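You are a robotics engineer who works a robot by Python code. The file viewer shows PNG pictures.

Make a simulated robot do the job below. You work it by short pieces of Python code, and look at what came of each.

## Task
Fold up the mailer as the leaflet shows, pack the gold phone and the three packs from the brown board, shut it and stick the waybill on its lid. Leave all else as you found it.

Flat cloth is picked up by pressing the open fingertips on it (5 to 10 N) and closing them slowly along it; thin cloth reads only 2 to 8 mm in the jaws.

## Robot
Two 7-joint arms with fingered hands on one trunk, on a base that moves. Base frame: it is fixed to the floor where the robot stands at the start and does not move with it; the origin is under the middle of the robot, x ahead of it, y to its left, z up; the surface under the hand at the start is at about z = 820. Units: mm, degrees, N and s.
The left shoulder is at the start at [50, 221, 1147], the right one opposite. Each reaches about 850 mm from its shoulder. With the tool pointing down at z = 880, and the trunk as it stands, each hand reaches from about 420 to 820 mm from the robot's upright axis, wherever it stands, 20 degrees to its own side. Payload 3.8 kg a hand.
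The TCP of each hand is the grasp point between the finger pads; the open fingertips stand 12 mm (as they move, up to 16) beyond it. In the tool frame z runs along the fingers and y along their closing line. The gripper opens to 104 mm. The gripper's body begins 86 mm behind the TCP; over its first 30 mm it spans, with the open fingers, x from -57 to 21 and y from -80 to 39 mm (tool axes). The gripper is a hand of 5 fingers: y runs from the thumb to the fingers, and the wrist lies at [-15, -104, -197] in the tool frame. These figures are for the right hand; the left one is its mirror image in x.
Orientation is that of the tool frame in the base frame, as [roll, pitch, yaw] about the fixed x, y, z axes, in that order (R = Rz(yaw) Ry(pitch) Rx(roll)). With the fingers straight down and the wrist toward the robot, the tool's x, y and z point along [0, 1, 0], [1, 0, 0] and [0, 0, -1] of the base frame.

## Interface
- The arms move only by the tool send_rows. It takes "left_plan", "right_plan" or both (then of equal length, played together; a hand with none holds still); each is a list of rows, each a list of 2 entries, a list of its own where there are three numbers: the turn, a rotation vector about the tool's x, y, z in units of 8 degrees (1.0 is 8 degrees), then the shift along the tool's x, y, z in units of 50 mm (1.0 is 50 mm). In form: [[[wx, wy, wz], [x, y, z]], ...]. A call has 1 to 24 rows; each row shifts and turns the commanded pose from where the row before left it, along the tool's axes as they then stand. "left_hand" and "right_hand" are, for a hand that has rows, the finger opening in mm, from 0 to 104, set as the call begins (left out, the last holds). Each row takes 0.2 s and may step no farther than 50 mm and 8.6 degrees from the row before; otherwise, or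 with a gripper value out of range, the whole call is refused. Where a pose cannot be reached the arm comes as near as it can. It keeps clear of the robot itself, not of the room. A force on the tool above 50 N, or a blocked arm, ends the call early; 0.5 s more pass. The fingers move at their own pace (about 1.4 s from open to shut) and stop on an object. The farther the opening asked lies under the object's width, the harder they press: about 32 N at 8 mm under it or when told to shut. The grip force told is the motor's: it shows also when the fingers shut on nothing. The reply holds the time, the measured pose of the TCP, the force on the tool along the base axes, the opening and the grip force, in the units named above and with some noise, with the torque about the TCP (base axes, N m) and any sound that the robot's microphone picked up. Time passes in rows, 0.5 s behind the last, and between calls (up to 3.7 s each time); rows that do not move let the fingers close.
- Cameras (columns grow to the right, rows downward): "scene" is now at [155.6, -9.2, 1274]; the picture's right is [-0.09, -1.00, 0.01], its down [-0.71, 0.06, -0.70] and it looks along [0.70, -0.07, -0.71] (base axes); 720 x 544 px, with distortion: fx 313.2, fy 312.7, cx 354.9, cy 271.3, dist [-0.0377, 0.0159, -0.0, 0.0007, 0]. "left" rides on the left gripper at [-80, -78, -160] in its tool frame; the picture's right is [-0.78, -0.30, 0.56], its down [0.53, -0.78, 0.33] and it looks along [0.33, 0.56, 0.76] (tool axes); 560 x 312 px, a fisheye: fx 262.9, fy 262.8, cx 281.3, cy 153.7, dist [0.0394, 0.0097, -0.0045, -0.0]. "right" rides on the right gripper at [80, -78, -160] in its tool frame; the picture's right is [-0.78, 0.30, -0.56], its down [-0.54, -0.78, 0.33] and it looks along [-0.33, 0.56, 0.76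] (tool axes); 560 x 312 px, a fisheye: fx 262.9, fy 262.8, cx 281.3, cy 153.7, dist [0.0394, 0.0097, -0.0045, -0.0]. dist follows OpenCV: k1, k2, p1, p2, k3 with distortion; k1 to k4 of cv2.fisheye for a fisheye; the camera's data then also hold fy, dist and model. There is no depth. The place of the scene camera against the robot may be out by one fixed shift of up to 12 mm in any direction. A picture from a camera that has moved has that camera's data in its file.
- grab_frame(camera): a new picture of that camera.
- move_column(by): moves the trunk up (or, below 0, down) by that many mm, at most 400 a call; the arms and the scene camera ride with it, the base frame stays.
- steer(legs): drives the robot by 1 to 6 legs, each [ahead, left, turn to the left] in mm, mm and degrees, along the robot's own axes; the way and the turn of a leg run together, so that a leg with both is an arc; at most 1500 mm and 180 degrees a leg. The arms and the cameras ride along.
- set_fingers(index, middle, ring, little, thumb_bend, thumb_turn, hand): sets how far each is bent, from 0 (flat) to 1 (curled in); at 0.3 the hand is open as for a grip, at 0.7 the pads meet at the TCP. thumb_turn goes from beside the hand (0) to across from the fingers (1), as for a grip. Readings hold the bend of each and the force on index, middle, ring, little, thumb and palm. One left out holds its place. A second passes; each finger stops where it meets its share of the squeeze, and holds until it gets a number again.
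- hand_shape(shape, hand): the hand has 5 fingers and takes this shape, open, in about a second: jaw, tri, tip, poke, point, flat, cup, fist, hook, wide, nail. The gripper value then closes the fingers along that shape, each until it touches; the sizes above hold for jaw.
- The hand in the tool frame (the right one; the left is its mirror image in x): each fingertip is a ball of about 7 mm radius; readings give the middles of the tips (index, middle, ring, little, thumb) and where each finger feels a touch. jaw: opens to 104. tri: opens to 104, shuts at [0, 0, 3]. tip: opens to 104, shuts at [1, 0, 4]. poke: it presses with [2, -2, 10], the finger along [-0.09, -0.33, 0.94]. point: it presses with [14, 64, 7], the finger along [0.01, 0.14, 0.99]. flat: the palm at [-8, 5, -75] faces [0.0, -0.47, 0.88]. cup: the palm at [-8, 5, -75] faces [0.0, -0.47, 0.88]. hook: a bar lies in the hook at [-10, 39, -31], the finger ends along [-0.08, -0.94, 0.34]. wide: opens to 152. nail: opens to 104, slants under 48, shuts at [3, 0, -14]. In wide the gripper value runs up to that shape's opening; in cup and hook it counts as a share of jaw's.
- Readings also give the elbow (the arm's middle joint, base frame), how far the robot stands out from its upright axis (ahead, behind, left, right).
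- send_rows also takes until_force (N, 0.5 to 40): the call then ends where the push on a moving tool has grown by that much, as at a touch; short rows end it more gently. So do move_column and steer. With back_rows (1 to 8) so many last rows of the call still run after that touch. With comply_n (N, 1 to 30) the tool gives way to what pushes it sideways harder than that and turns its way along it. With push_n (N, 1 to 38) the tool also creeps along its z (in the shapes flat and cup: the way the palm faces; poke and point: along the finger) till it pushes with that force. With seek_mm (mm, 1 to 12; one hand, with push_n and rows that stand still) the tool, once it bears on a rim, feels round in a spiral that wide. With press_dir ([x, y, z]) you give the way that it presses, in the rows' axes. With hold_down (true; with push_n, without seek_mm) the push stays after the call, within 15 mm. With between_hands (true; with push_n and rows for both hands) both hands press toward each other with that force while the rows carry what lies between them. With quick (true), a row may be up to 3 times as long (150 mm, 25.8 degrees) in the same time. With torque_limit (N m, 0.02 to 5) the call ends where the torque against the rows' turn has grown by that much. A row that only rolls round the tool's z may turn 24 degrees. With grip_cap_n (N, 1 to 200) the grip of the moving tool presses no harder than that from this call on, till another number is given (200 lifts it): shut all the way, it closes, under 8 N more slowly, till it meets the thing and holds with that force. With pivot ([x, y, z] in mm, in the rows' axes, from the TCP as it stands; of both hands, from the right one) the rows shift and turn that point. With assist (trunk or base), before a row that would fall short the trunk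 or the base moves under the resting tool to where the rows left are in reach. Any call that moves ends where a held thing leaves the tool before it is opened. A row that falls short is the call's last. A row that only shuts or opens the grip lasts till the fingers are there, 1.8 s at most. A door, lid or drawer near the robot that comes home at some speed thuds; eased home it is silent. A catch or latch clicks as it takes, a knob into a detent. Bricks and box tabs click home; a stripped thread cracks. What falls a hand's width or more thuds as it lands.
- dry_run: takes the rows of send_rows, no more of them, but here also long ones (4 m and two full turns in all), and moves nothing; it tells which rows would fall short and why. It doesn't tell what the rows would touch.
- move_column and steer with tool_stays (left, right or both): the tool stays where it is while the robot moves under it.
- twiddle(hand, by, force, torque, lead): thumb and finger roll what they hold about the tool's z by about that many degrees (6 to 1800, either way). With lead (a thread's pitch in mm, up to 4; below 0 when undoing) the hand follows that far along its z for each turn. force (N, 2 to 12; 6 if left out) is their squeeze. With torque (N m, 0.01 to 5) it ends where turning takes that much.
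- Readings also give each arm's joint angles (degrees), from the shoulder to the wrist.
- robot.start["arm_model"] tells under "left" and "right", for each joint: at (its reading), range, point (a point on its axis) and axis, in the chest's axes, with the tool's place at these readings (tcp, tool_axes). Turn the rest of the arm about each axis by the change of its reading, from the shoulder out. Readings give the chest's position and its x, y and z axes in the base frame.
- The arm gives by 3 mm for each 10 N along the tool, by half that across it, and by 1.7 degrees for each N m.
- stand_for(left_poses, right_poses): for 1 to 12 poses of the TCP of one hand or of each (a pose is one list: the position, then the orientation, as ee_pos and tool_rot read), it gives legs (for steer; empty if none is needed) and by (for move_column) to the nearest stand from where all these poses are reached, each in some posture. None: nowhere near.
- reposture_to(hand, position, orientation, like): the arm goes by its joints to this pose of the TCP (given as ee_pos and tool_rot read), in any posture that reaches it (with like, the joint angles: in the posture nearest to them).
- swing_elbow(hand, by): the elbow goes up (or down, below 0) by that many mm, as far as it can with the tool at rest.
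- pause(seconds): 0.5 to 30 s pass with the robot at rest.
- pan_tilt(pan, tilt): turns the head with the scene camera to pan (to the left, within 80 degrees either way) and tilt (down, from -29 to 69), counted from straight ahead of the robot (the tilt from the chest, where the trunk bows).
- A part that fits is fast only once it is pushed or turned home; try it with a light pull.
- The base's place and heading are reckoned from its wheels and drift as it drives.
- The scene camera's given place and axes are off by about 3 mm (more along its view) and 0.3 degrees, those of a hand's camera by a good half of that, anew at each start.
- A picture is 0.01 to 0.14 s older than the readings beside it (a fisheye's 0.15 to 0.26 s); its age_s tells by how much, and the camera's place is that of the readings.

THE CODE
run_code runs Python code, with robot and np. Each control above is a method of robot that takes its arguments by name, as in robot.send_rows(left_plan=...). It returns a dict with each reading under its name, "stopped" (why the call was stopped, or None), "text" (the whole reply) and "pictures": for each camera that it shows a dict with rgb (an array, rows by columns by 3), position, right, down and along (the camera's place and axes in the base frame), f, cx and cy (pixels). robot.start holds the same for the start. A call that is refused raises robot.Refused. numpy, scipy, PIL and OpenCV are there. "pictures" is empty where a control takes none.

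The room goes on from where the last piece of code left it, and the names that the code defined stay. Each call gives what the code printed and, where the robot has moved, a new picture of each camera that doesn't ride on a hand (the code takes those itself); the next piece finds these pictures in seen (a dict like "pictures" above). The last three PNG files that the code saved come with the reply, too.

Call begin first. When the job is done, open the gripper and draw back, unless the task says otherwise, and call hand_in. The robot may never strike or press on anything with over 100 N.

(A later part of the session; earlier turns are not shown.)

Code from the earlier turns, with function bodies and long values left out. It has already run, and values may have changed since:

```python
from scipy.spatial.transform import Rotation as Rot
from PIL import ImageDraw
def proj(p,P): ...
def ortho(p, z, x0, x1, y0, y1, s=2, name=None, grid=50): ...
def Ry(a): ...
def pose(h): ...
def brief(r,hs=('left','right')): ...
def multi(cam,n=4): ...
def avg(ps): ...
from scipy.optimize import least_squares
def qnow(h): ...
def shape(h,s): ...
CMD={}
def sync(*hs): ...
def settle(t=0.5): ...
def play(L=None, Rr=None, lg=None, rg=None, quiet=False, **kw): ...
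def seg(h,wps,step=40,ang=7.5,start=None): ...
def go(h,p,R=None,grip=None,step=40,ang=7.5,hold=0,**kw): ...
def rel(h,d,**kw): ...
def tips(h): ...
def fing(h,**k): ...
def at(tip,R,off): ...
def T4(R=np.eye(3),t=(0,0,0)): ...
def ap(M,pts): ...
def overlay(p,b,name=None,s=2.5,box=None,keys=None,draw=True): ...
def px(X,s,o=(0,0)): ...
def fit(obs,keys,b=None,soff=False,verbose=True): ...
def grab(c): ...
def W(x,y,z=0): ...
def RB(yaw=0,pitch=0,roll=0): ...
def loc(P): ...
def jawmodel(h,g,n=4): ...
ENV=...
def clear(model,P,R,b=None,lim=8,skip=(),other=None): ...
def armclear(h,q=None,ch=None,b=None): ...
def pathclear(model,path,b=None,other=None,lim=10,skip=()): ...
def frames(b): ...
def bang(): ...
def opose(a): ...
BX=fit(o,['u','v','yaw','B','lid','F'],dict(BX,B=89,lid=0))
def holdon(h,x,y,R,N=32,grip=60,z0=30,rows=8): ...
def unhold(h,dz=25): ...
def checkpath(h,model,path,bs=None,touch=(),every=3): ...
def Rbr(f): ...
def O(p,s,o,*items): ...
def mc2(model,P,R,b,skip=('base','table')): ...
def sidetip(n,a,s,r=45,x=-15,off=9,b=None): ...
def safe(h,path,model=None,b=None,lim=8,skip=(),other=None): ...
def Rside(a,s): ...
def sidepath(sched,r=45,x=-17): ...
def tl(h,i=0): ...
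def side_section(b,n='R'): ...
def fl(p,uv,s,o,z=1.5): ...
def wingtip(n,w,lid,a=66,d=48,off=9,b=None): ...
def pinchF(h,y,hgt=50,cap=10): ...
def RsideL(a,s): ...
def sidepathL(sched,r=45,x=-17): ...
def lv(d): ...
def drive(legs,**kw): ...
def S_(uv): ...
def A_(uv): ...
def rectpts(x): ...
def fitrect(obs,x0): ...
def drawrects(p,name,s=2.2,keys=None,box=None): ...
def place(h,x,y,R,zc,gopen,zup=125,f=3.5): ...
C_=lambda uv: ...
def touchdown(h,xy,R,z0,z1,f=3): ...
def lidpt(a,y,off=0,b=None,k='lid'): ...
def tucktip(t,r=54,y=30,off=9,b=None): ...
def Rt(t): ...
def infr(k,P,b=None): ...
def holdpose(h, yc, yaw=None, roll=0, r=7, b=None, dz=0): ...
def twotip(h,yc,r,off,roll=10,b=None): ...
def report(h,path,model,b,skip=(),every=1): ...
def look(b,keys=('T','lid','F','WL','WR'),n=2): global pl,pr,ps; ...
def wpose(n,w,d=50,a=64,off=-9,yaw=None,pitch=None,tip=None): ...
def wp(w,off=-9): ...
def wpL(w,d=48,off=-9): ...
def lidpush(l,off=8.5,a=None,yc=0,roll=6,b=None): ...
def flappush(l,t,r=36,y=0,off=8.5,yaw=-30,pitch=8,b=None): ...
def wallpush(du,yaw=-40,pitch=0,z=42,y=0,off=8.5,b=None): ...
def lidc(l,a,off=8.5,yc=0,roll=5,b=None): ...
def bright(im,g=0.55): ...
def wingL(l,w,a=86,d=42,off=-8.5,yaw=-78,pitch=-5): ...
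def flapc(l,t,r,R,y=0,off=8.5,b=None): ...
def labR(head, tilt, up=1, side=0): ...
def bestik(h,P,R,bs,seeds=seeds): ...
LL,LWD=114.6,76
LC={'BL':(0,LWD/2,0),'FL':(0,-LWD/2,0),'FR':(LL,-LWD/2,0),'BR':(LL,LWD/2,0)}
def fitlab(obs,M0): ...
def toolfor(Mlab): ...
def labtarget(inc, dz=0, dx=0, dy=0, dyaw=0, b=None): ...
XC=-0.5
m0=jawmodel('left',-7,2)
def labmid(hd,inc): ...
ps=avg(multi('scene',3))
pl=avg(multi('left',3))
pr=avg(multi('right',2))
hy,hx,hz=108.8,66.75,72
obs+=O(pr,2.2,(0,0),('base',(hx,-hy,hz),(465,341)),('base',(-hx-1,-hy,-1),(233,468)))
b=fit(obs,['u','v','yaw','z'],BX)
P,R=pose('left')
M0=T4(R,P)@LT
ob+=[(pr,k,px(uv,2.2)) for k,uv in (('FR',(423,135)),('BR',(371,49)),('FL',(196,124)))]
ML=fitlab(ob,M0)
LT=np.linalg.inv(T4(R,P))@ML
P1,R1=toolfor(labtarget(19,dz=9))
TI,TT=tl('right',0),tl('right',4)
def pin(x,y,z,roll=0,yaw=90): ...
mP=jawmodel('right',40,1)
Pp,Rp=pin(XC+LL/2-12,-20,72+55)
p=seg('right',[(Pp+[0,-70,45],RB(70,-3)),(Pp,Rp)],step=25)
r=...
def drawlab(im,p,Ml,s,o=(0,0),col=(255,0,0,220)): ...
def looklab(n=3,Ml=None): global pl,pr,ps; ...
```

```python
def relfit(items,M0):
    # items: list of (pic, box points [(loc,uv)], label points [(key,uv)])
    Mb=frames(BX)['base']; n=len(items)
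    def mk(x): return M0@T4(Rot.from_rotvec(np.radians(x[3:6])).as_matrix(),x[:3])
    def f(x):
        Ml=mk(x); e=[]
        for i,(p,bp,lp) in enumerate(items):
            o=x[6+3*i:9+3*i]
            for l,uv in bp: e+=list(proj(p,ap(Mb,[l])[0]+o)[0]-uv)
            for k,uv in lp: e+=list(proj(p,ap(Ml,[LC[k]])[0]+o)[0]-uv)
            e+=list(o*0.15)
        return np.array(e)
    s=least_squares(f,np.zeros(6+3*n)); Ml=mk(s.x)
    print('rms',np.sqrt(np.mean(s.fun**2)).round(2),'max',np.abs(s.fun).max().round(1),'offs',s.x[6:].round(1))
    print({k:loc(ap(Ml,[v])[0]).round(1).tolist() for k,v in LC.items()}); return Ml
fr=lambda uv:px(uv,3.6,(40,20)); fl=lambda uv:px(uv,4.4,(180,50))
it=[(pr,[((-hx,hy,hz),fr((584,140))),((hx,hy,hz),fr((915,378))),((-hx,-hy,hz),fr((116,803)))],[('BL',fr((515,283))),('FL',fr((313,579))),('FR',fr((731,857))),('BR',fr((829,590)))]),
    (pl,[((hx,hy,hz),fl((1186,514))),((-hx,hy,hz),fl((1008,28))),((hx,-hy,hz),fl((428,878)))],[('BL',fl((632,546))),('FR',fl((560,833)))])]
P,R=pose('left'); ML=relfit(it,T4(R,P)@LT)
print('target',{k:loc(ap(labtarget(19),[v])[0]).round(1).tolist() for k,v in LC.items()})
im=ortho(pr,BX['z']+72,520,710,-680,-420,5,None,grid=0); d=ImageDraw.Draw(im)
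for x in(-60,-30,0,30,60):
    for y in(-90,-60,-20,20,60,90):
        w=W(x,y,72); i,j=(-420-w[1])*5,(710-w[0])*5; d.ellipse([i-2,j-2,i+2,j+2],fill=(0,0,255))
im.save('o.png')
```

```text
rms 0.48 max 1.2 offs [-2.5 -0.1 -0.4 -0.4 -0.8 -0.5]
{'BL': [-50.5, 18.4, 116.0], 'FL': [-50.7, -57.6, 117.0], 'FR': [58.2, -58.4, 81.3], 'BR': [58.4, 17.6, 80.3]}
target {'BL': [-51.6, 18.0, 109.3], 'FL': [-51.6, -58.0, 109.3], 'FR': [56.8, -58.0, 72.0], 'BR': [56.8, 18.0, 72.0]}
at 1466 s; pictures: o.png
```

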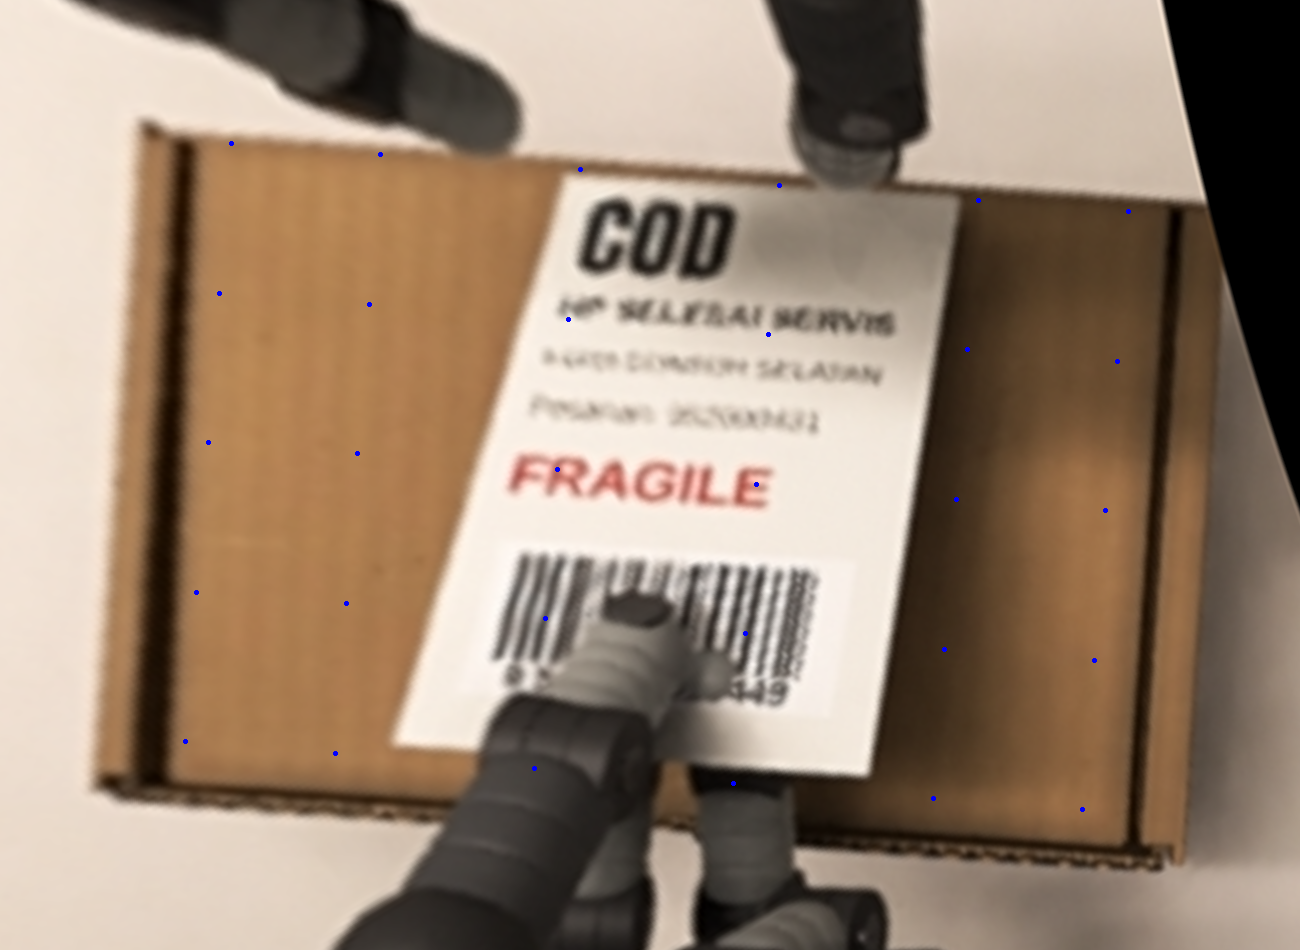

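```python
LT=np.linalg.inv(T4(R,P))@ML
Pn,Rn=toolfor(labtarget(19,dz=0.5))
dP=Pn-P; dR=Rn@R.T
Pc_,Rc_=CMD['left']; print(dP.round(1),(Pc_-P).round(1))
r=go('left',Pc_+dP,dR@Rc_,step=2.5,hold=2,until_force=3)
P,R=pose('left'); print({k:loc(ap(T4(R,P)@LT,[v])[0]).round(1).tolist() for k,v in LC.items()})
looklab()
```

```text
[-1.  -0.2 -6.9] [ 1.6  1.  -0.6]
t 1467.5 stopped: None
  left [ 571.4 -568.8  926.2] [-111.9   -2.2  -92.2] F [-0.2  0.  -0.6] M [ 0.01 -0.03  0.  ] gap 0.1 gf 6.8 ff [3.5, 3.4, 0.0, 0.0, 7.0, 0.0]
{'BL': [-52.6, 19.0, 109.5], 'FL': [-52.7, -57.0, 109.4], 'FR': [55.5, -57.1, 71.7], 'BR': [55.6, 18.9, 71.8]}
at 1468 s; pictures: scene, s.png, l.png, r.png
```

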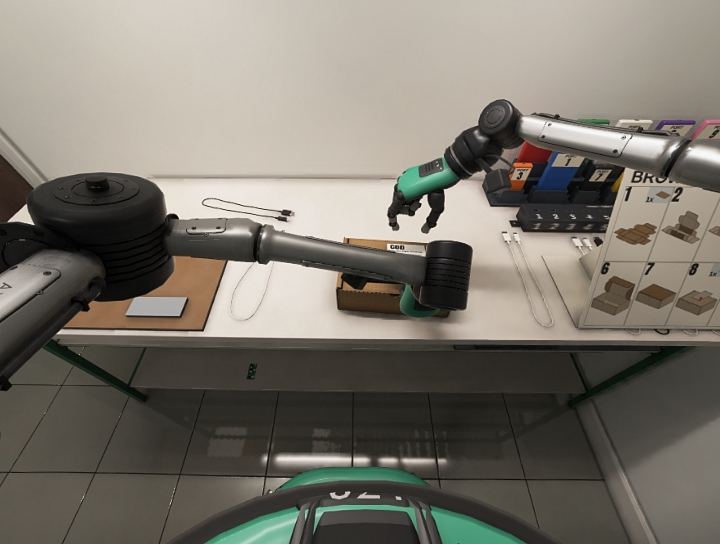

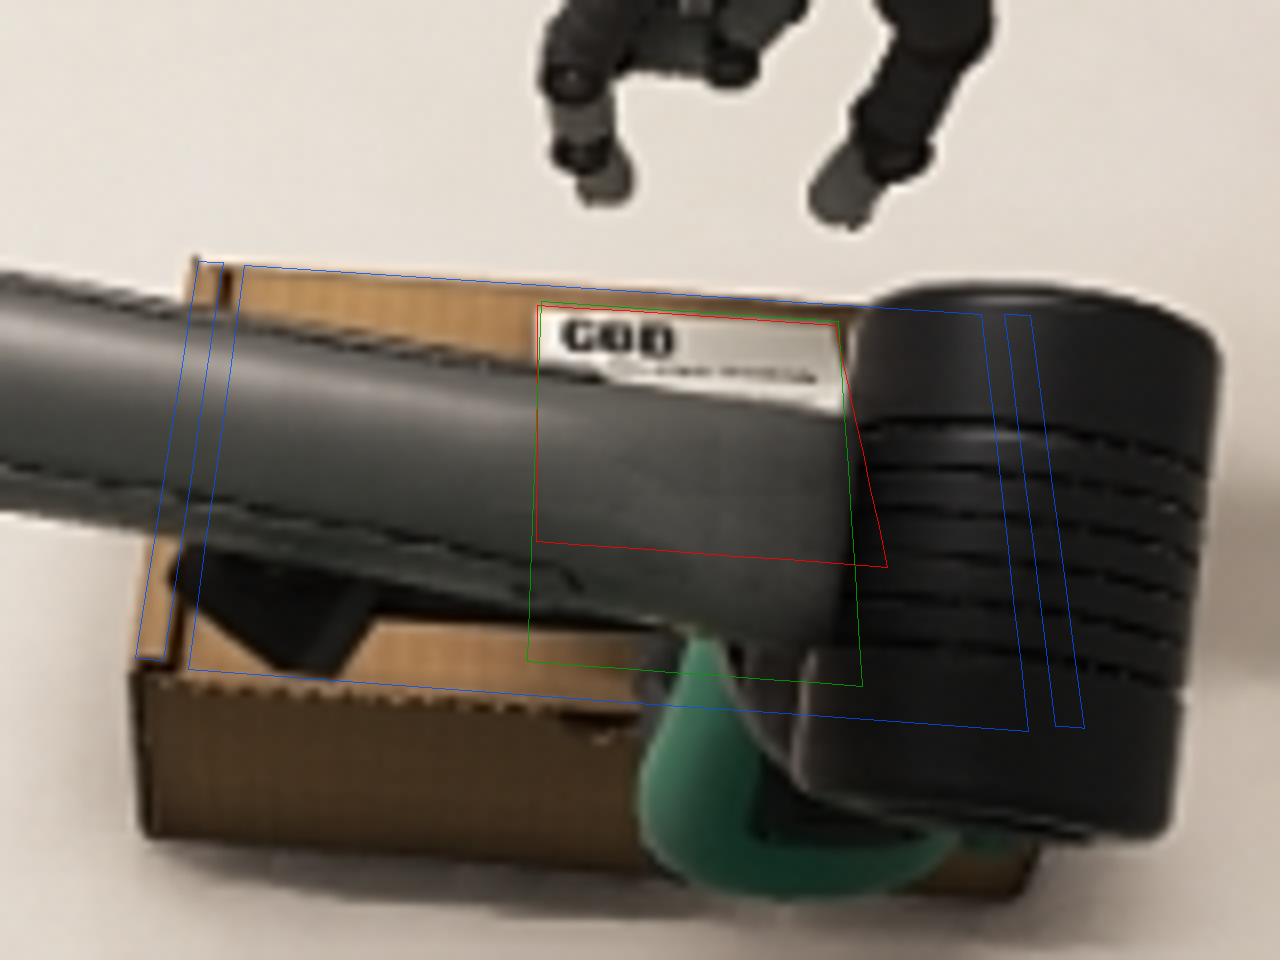

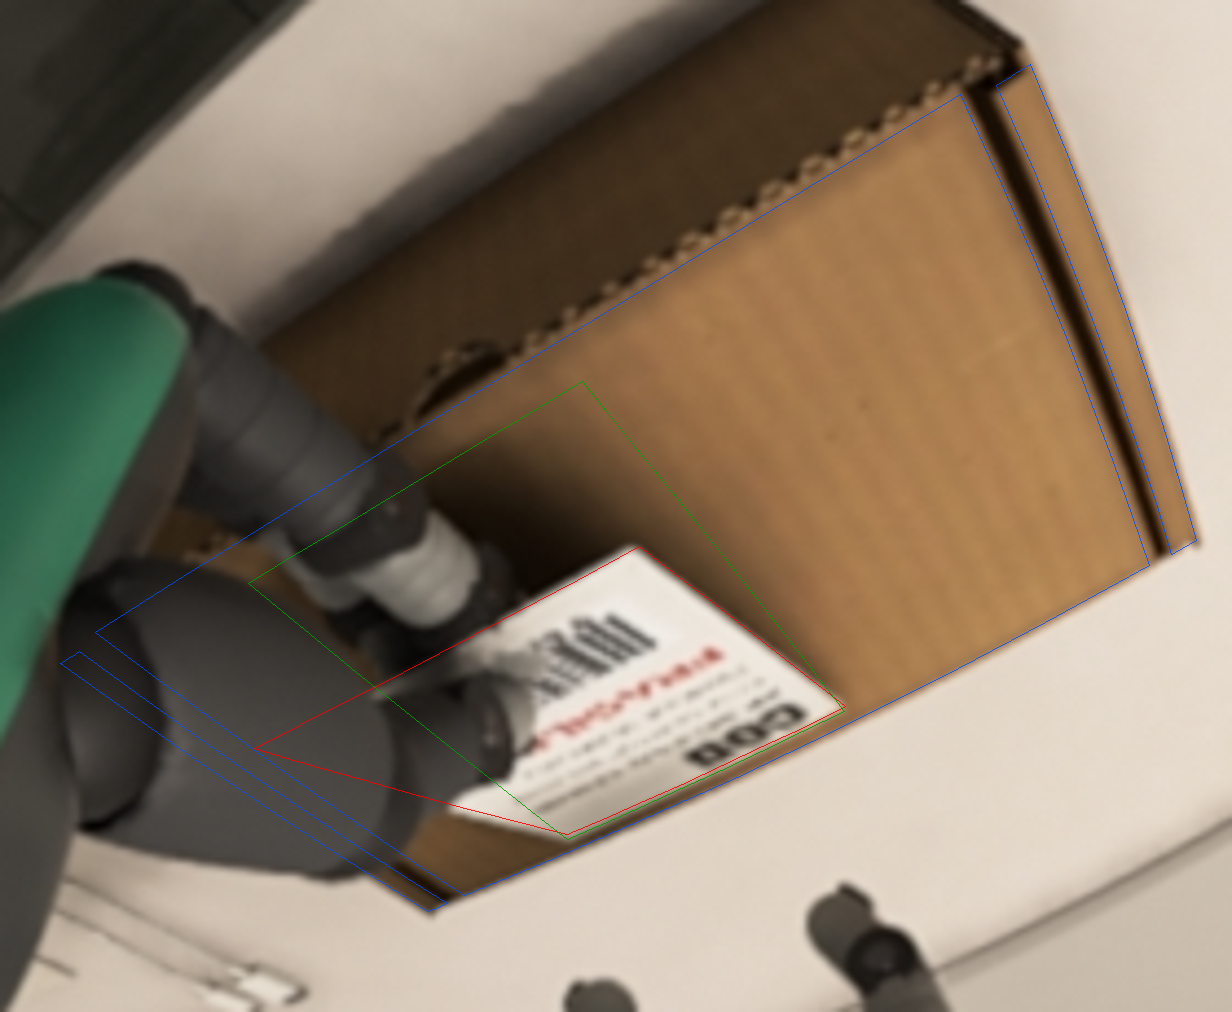

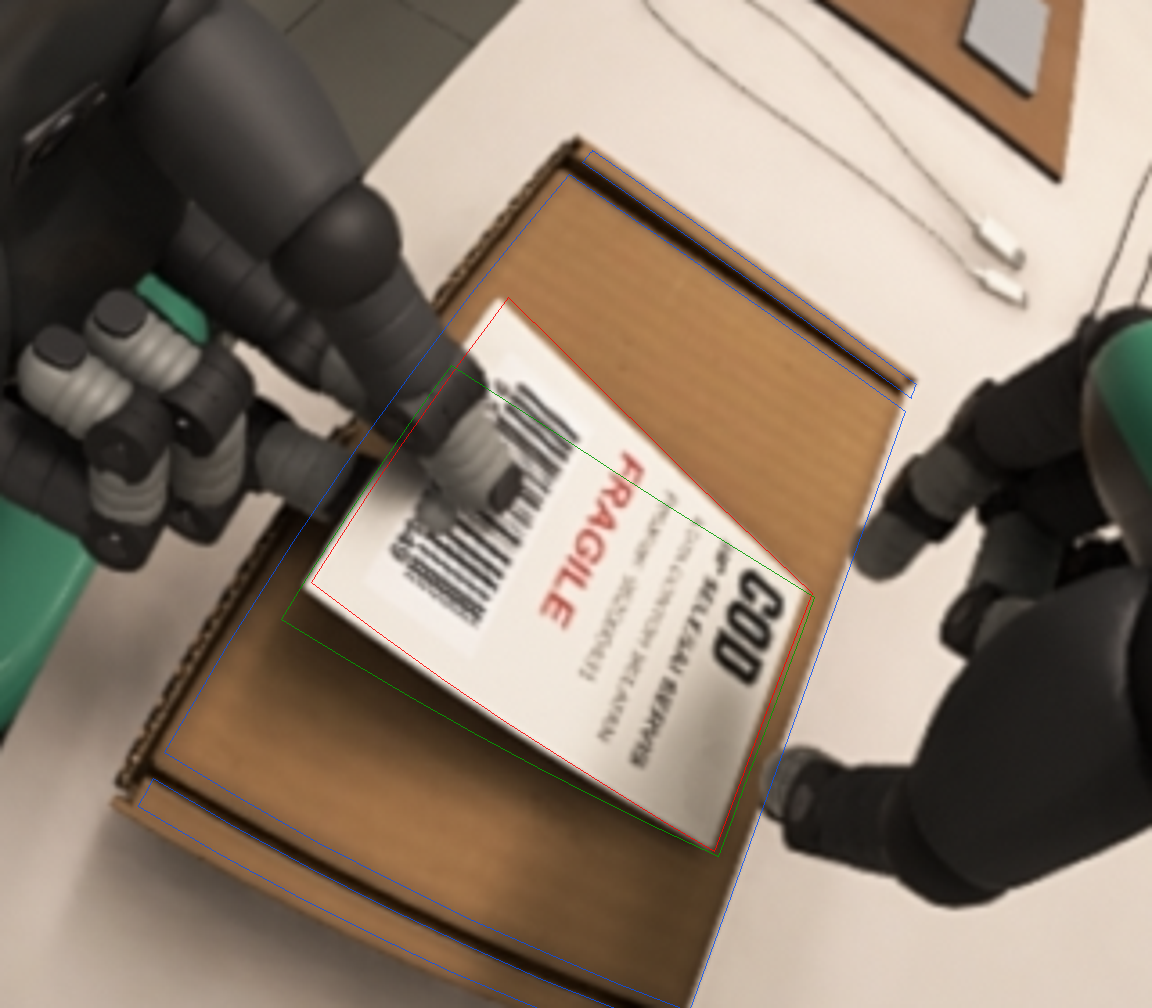

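```python
rel('left',[1.0,-0.7,-0.3],step=2,quiet=True)
Pp,Rp=pin(47,-20,81.5)
go('right',Pp+[0,0,10],Rp,step=12,hold=1,quiet=True); print(loc(tips('right')[[0,4]]).round(1))
r=go('right',Pp+[0,0,-3],Rp,step=2,until_force=2.5); print(loc(tips('right')[[0,4]]).round(1))
pdR=(CMD['right'][1].T@np.array([0,0,-1.0])).round(3).tolist()
r=play(Rr=[CMD['right']]*6,push_n=4,hold_down=True,press_dir=pdR); print(loc(tips('right')[[0,4]]).round(1)); brief(r,('left',))
looklab(2)
```

```text
[[ 47.7   5.5  91.8]
 [ 48.1 -49.7  91.9]]
t 1470.9 stopped: stopped in row 6 (right hand): the force on the tool changed by as much as was asked; the commanded pose now lies on the row's line, as far along as the tool got
  right [ 661.1 -576.5  911. ] [178.8   0.  175.7] F [ 0.1 -0.1  0.4] M [-0.02 -0.03  0.06] gap 40.2 gf 0.0 ff [0.0, 0.0, 0.0, 0.1, 0.9, 0.1]
  > stopped in row 6 (right hand): the force on the tool changed by as much as was asked; the commanded pose now lies on the row's line, as far along as the tool got
[[ 48.1   5.6  84.9]
 [ 48.5 -49.6  85. ]]
t 1472.3 stopped: None
  right [ 661.3 -576.5  910.6] [178.9   0.  175.7] F [0.6 0.1 1.2] M [-0.05  0.02  0.06] gap 40.5 gf 0.1 ff [0.1, 0.1, 0.1, 0.0, 2.9, 0.1]
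[[ 48.3   5.6  84.5]
 [ 48.8 -49.6  84.6]]
t 1472.3 stopped: None
  left [ 572.5 -570.3  925.3] [-111.9   -2.2  -92.2] F [ 0.  -0.4  0. ] M [0.04 0.   0.04] gap 0.1 gf 6.9 ff [3.5, 3.7, 0.0, 0.0, 6.9, 0.0]
at 1472 s; pictures: scene, s.png, l.png, r.png
```

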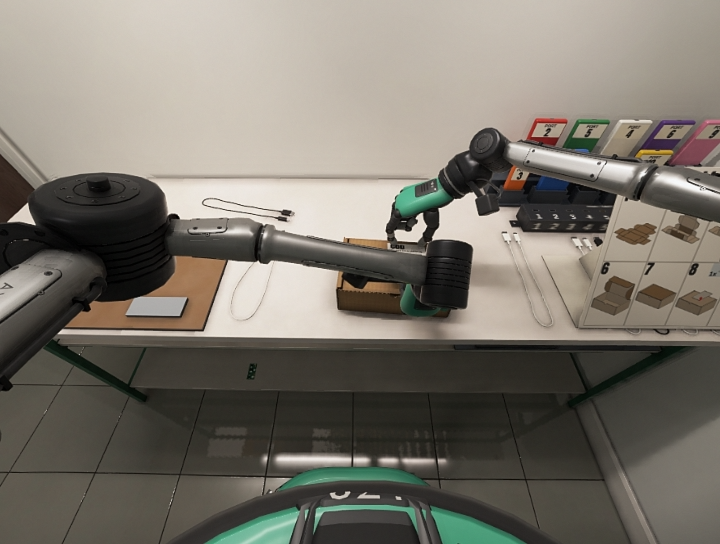

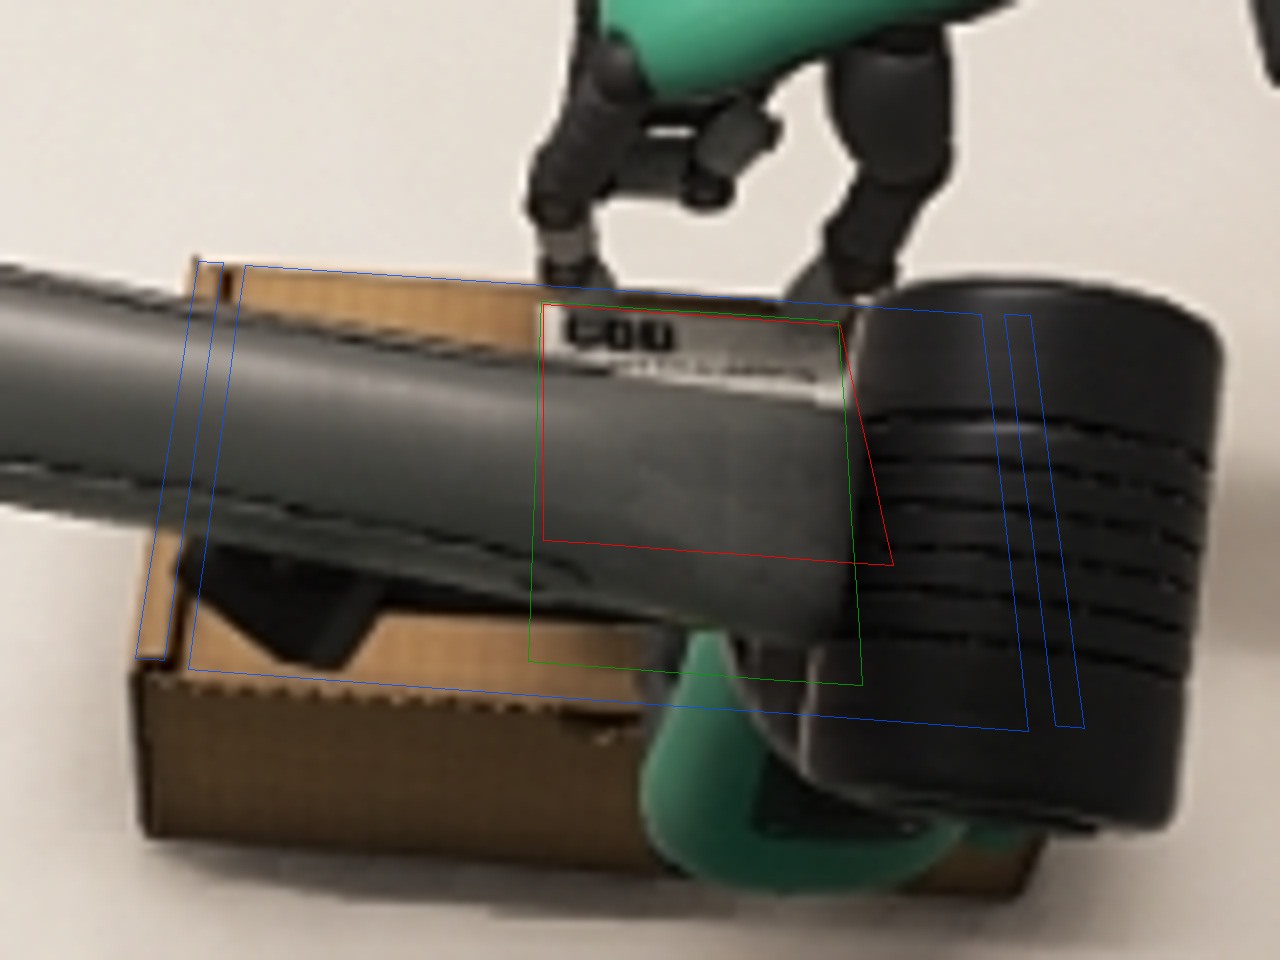

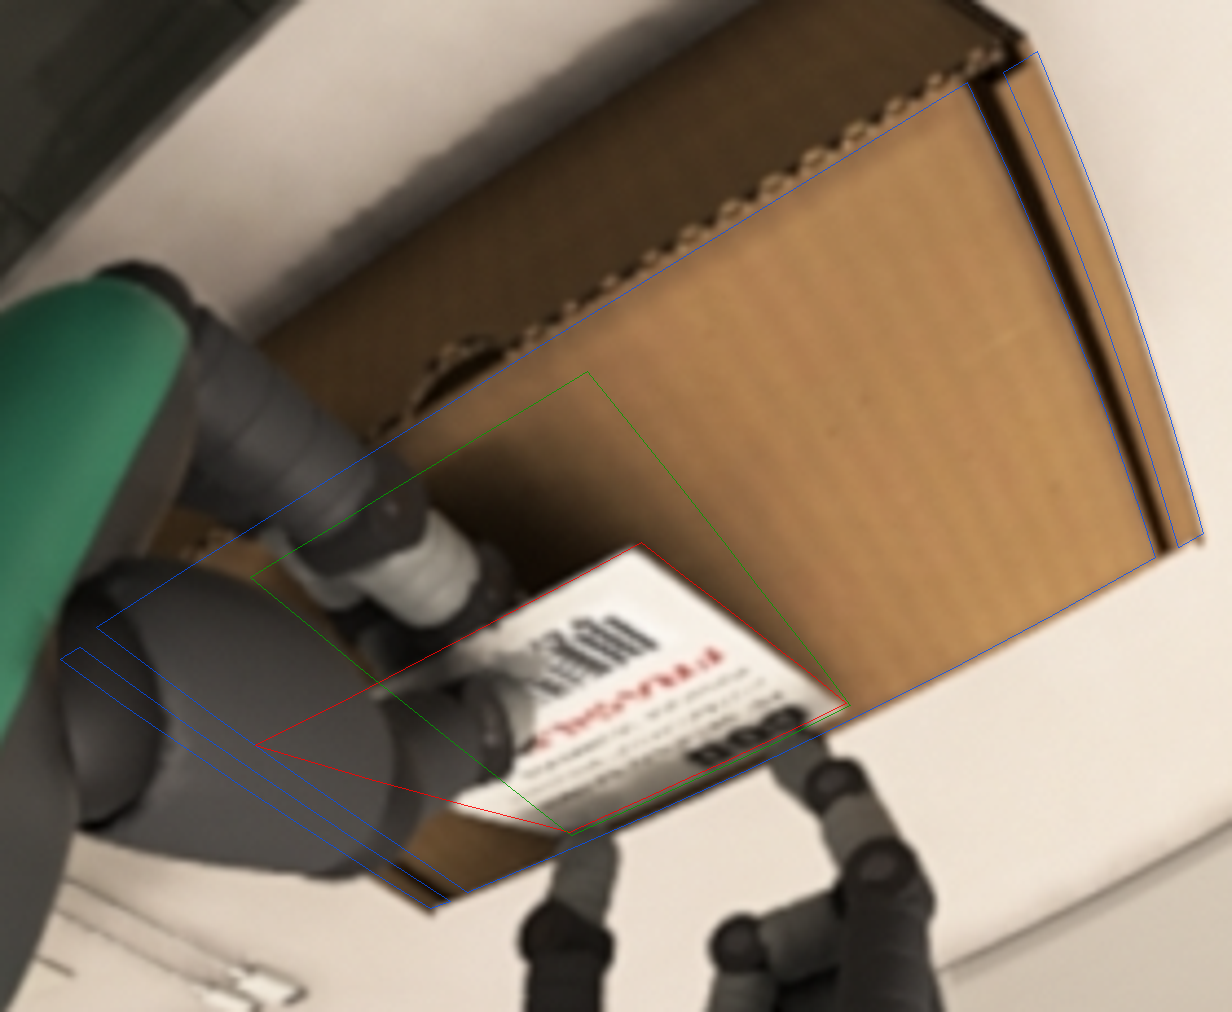

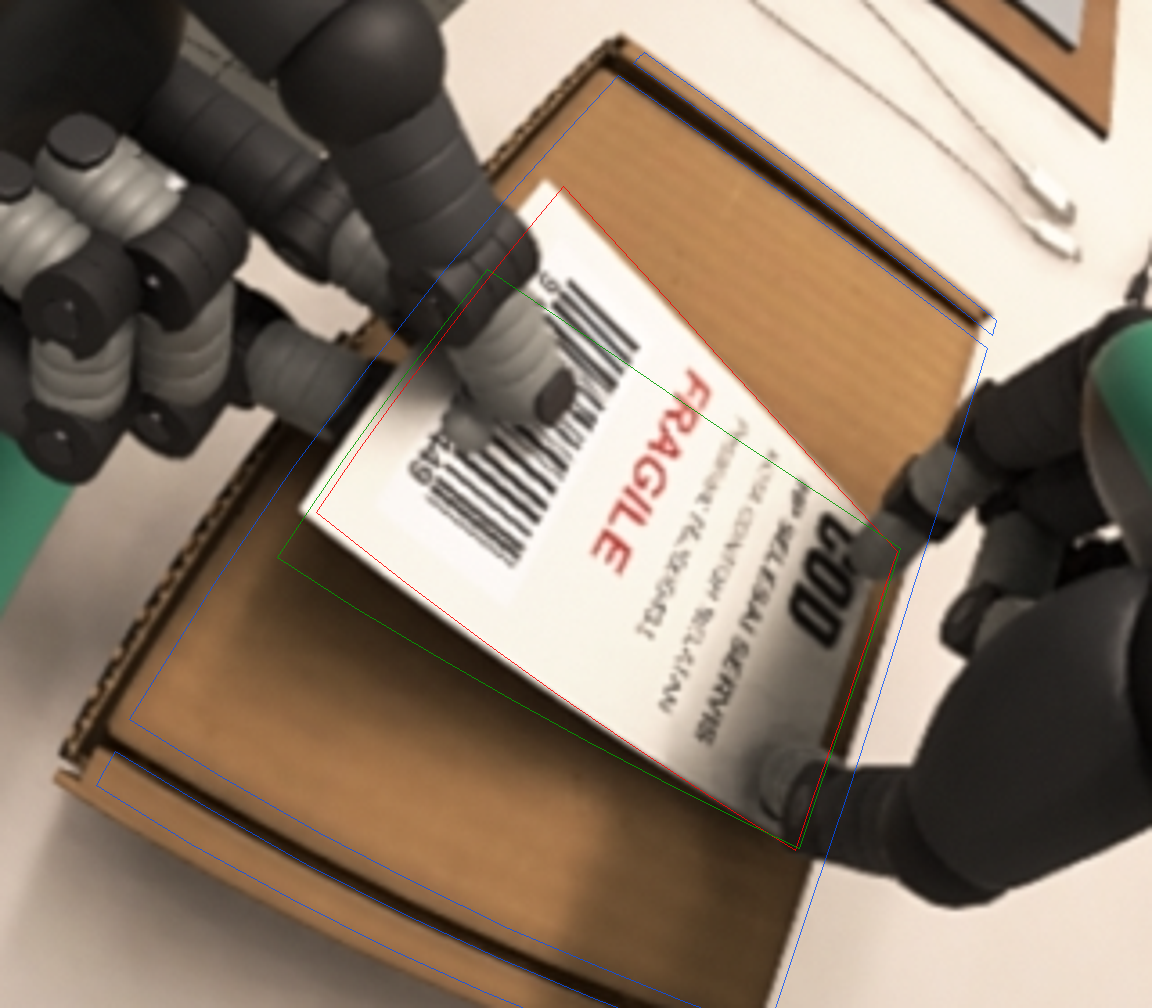

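```python
sync('right'); P,R=CMD['right']; th=tips('right')[4]
A_=Rot.from_rotvec(frames(BX)['base'][:3,0]*np.radians(-3.4)).as_matrix()
r=go('right',th+A_@(P-th)+[0,0,-0.5],A_@R,step=1,ang=1,hold=1,quiet=True)
pdR=(CMD['right'][1].T@np.array([0,0,-1.0])).round(3).tolist()
r=play(Rr=[CMD['right']]*6,push_n=5,hold_down=True,press_dir=pdR); print(loc(tips('right')[[0,4]]).round(1)); brief(r,('left',))
print(r['left_bend'])
```

```text
t 1475.3 stopped: None
  right [ 661.7 -576.7  911.2] [-178.1    0.1  175.5] F [0.4 0.4 4.3] M [ 0.14  0.04 -0.01] gap 40.4 gf 0.1 ff [4.2, 0.0, 0.0, 0.1, 0.0, 0.0]
[[ 49.3   5.1  84.1]
 [ 49.1 -49.9  86.7]]
t 1475.3 stopped: None
  left [ 572.4 -570.3  925.6] [-111.9   -2.2  -92.1] F [-0.8 -0.9 -0.3] M [-0.01 -0.03  0.  ] gap 0.1 gf 6.5 ff [5.5, 2.7, 0.0, 0.1, 8.0, 0.0]
[0.68, 0.71, 1.0, 1.0, 0.7, 1.0]
at 1475 s; pictures: scene
```

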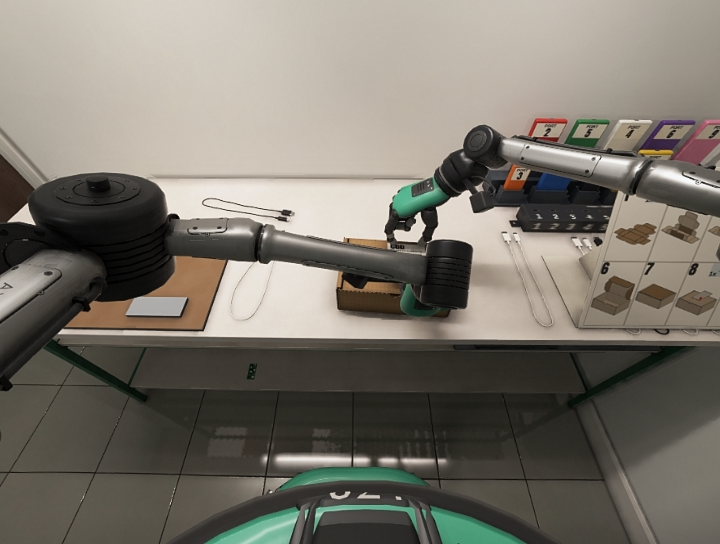

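```python
sync('right'); P,R=CMD['right']; th=tips('right')[0]
A_=Rot.from_rotvec(frames(BX)['base'][:3,0]*np.radians(2.6)).as_matrix()
r=go('right',th+A_@(P-th)+[0,0,-1.0],A_@R,step=1,ang=1,hold=1,quiet=True)
pdR=(CMD['right'][1].T@np.array([0,0,-1.0])).round(3).tolist()
r=play(Rr=[CMD['right']]*6,push_n=6,hold_down=True,press_dir=pdR); print(loc(tips('right')[[0,4]]).round(1)); brief(r,('left',))
looklab(2)
```

```text
t 1478.2 stopped: None
  right [ 660.6 -577.1  909.5] [179.6   0.1 175.4] F [ 0.2 -0.2  4.2] M [-0.04 -0.01  0.  ] gap 40.6 gf 0.1 ff [1.2, 0.1, 0.0, 0.0, 2.9, 0.1]
[[ 48.2   4.8  83.4]
 [ 49.5 -49.5  83.6]]
t 1478.2 stopped: None
  left [ 572.4 -570.3  925.5] [-111.9   -2.2  -92.1] F [ 0.5 -0.3  0.9] M [-0.02 -0.03  0.  ] gap 0.1 gf 7.0 ff [5.3, 2.5, 0.0, 0.1, 7.7, 0.1]
at 1478 s; pictures: scene, s.png, l.png, r.png
```

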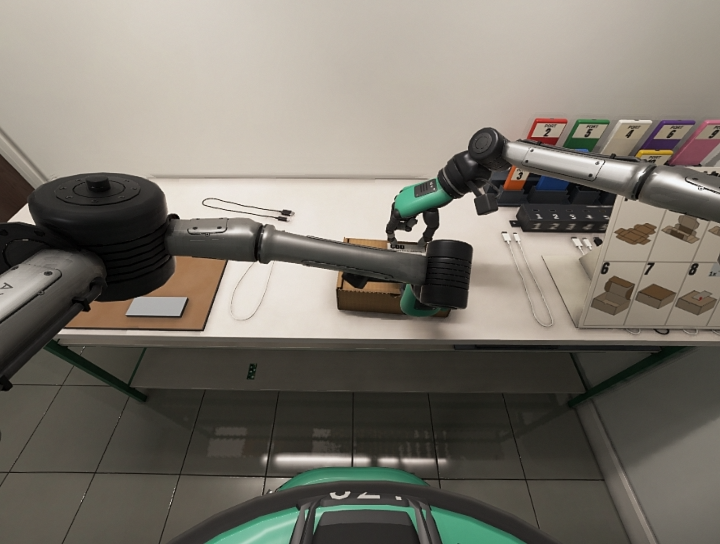

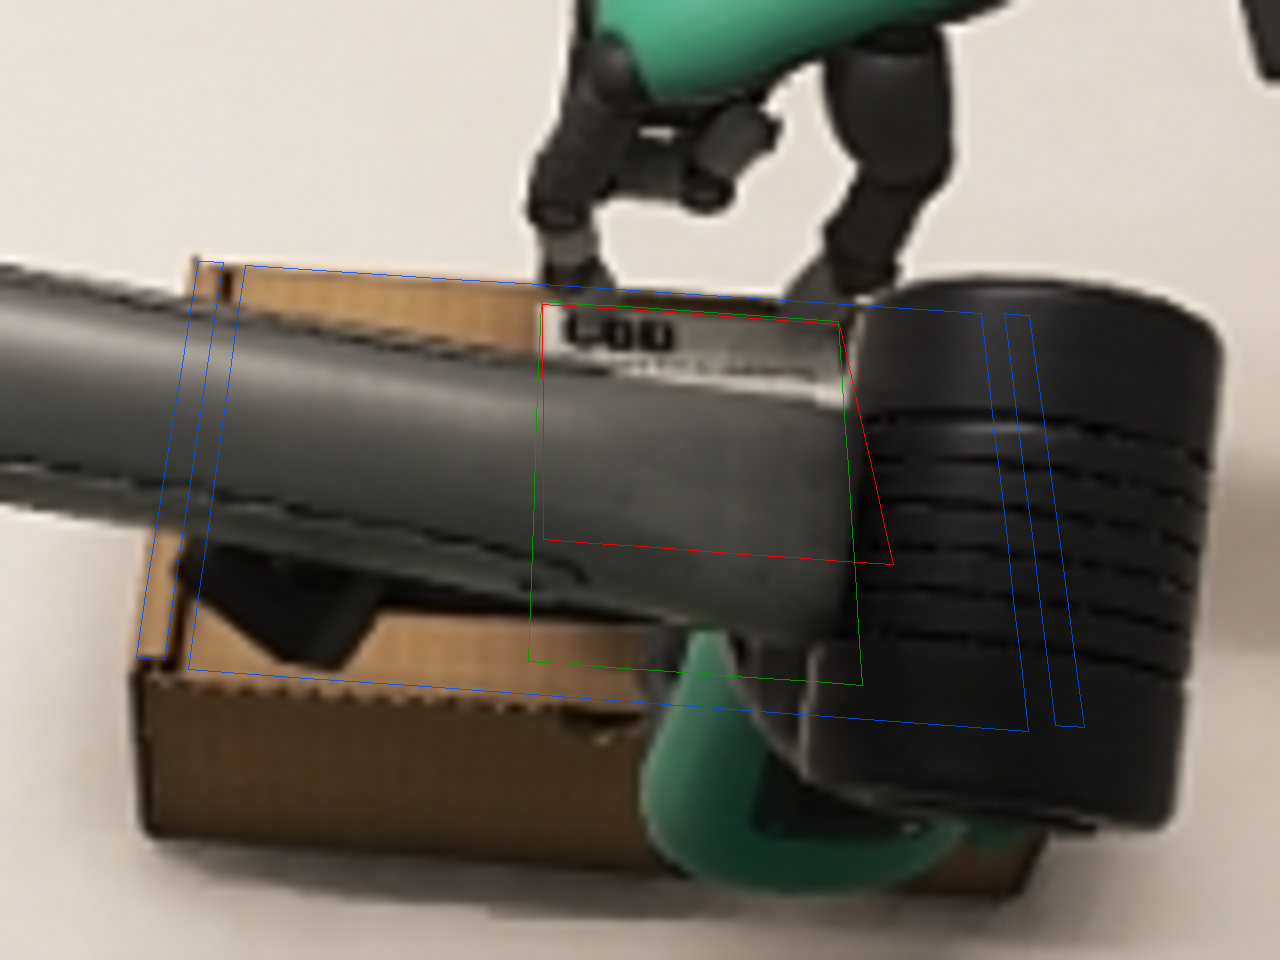

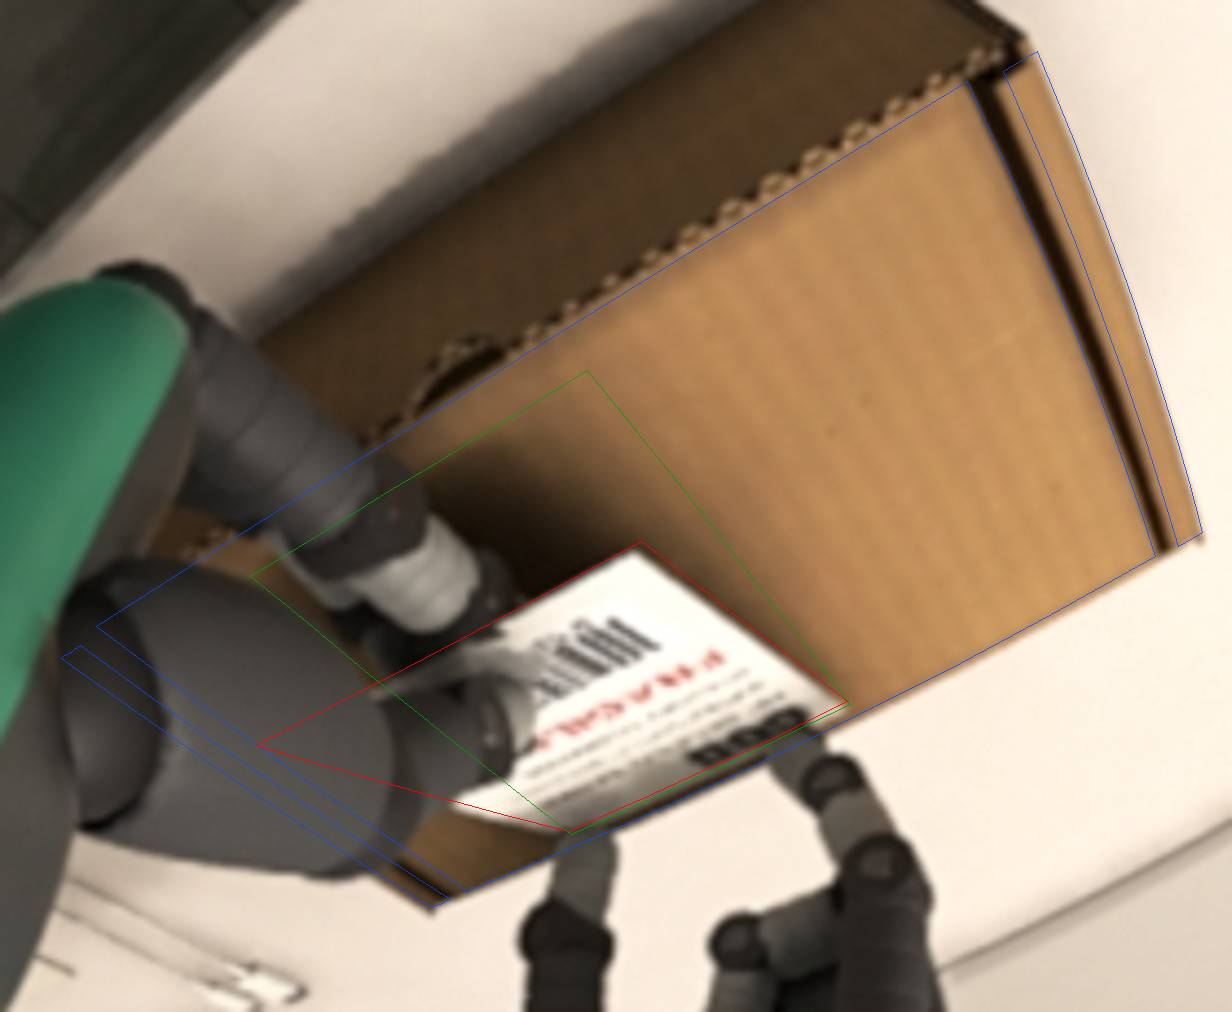

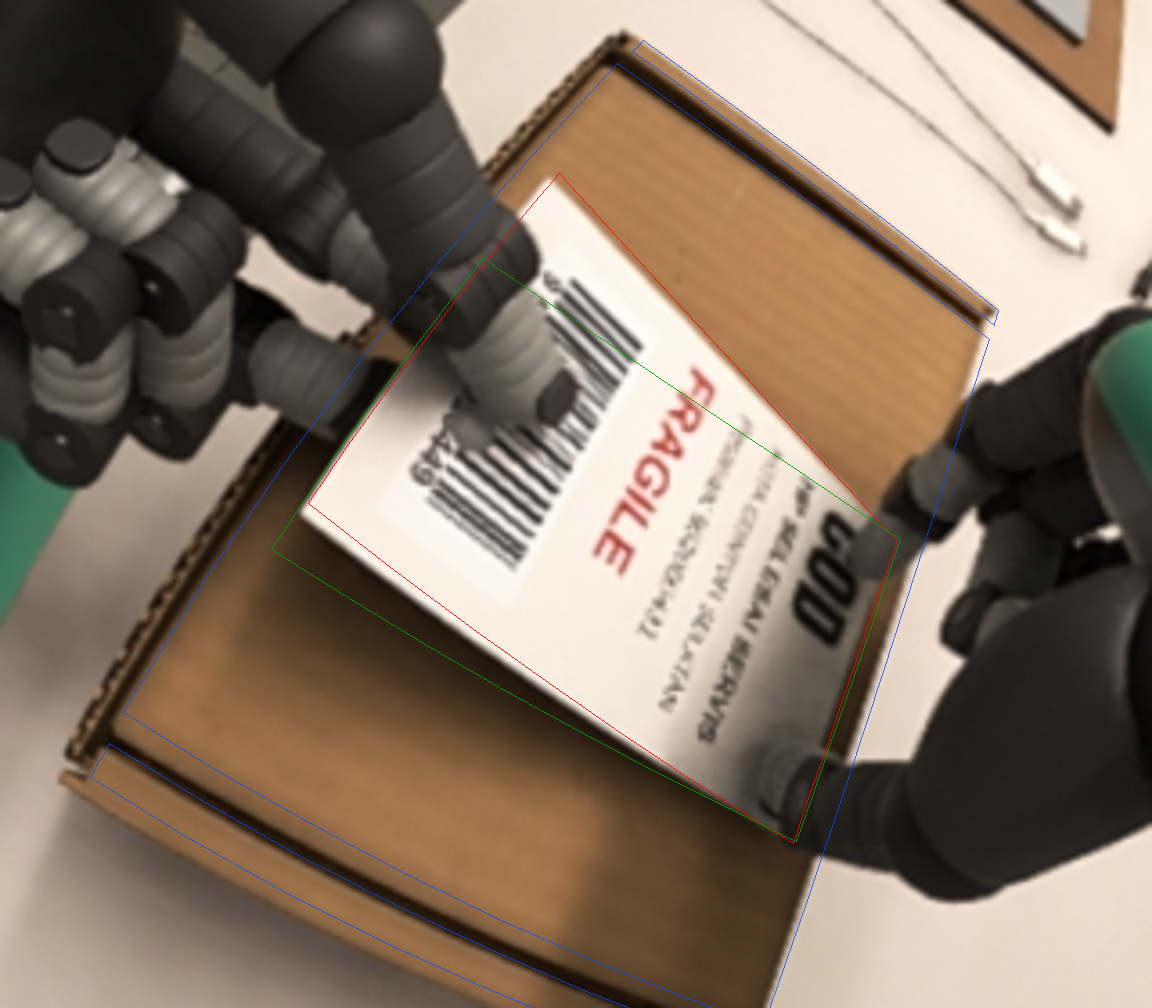

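```python
r=fing('left',thumb_bend=0.55); print(np.array(r['left_fingertips'])[[0,1,4]].round(1),r['left_finger forces'],r['right_finger forces'],r['stopped'])
P,R=CMD['left']; ex=frames(BX)['base'][:3,0]
p=seg('left',[(P-ex*10+[0,0,-1],R),(P-ex*20+[0,0,-6],R),(P-ex*32+[0,0,-13],R),(P-ex*44+[0,0,-18],R)],step=2.5)
print(len(p),pathclear(m0,p,BX,lim=6))
r=play(L=p+[p[-1]]); brief(r,('right',)); print(loc(tips('right')[[0,4]]).round(1))
looklab(2,labtarget(0))
```

```text
[[ -8.4   4.3   5.1]
 [  9.5   4.3   3. ]
 [  2.  -28.2   3.5]] [0.4, 0.4, 0.1, 0.0, 0.0, 0.0] [0.0, 0.0, 0.1, 0.1, 5.5, 0.0] None
22 {'F': (11, 'i1', -1), 'lid': (9, 'i1', 1), 'T': (10, 'i1', 1)}
t 1484.9 stopped: None
  left [ 530.7 -567.1  907.9] [-111.8   -2.2  -92.3] F [-0.  -0.2 -0.3] M [ 0.01  0.03 -0.02] gap 18.7 gf 0.2 ff [0.1, 0.0, 0.0, 0.0, 0.0, 0.1]
t 1484.9 stopped: None
  right [ 658.8 -577.2  905.7] [179.6   0.  175.6] F [-1.   0.3  5.8] M [-0.11  0.02 -0.02] gap 39.8 gf 0.0 ff [1.2, 0.0, 0.0, 0.1, 4.2, 0.1]
[[ 46.4   4.6  79.6]
 [ 46.1 -50.7  79.8]]
at 1485 s; pictures: scene, s.png, l.png, r.png
```

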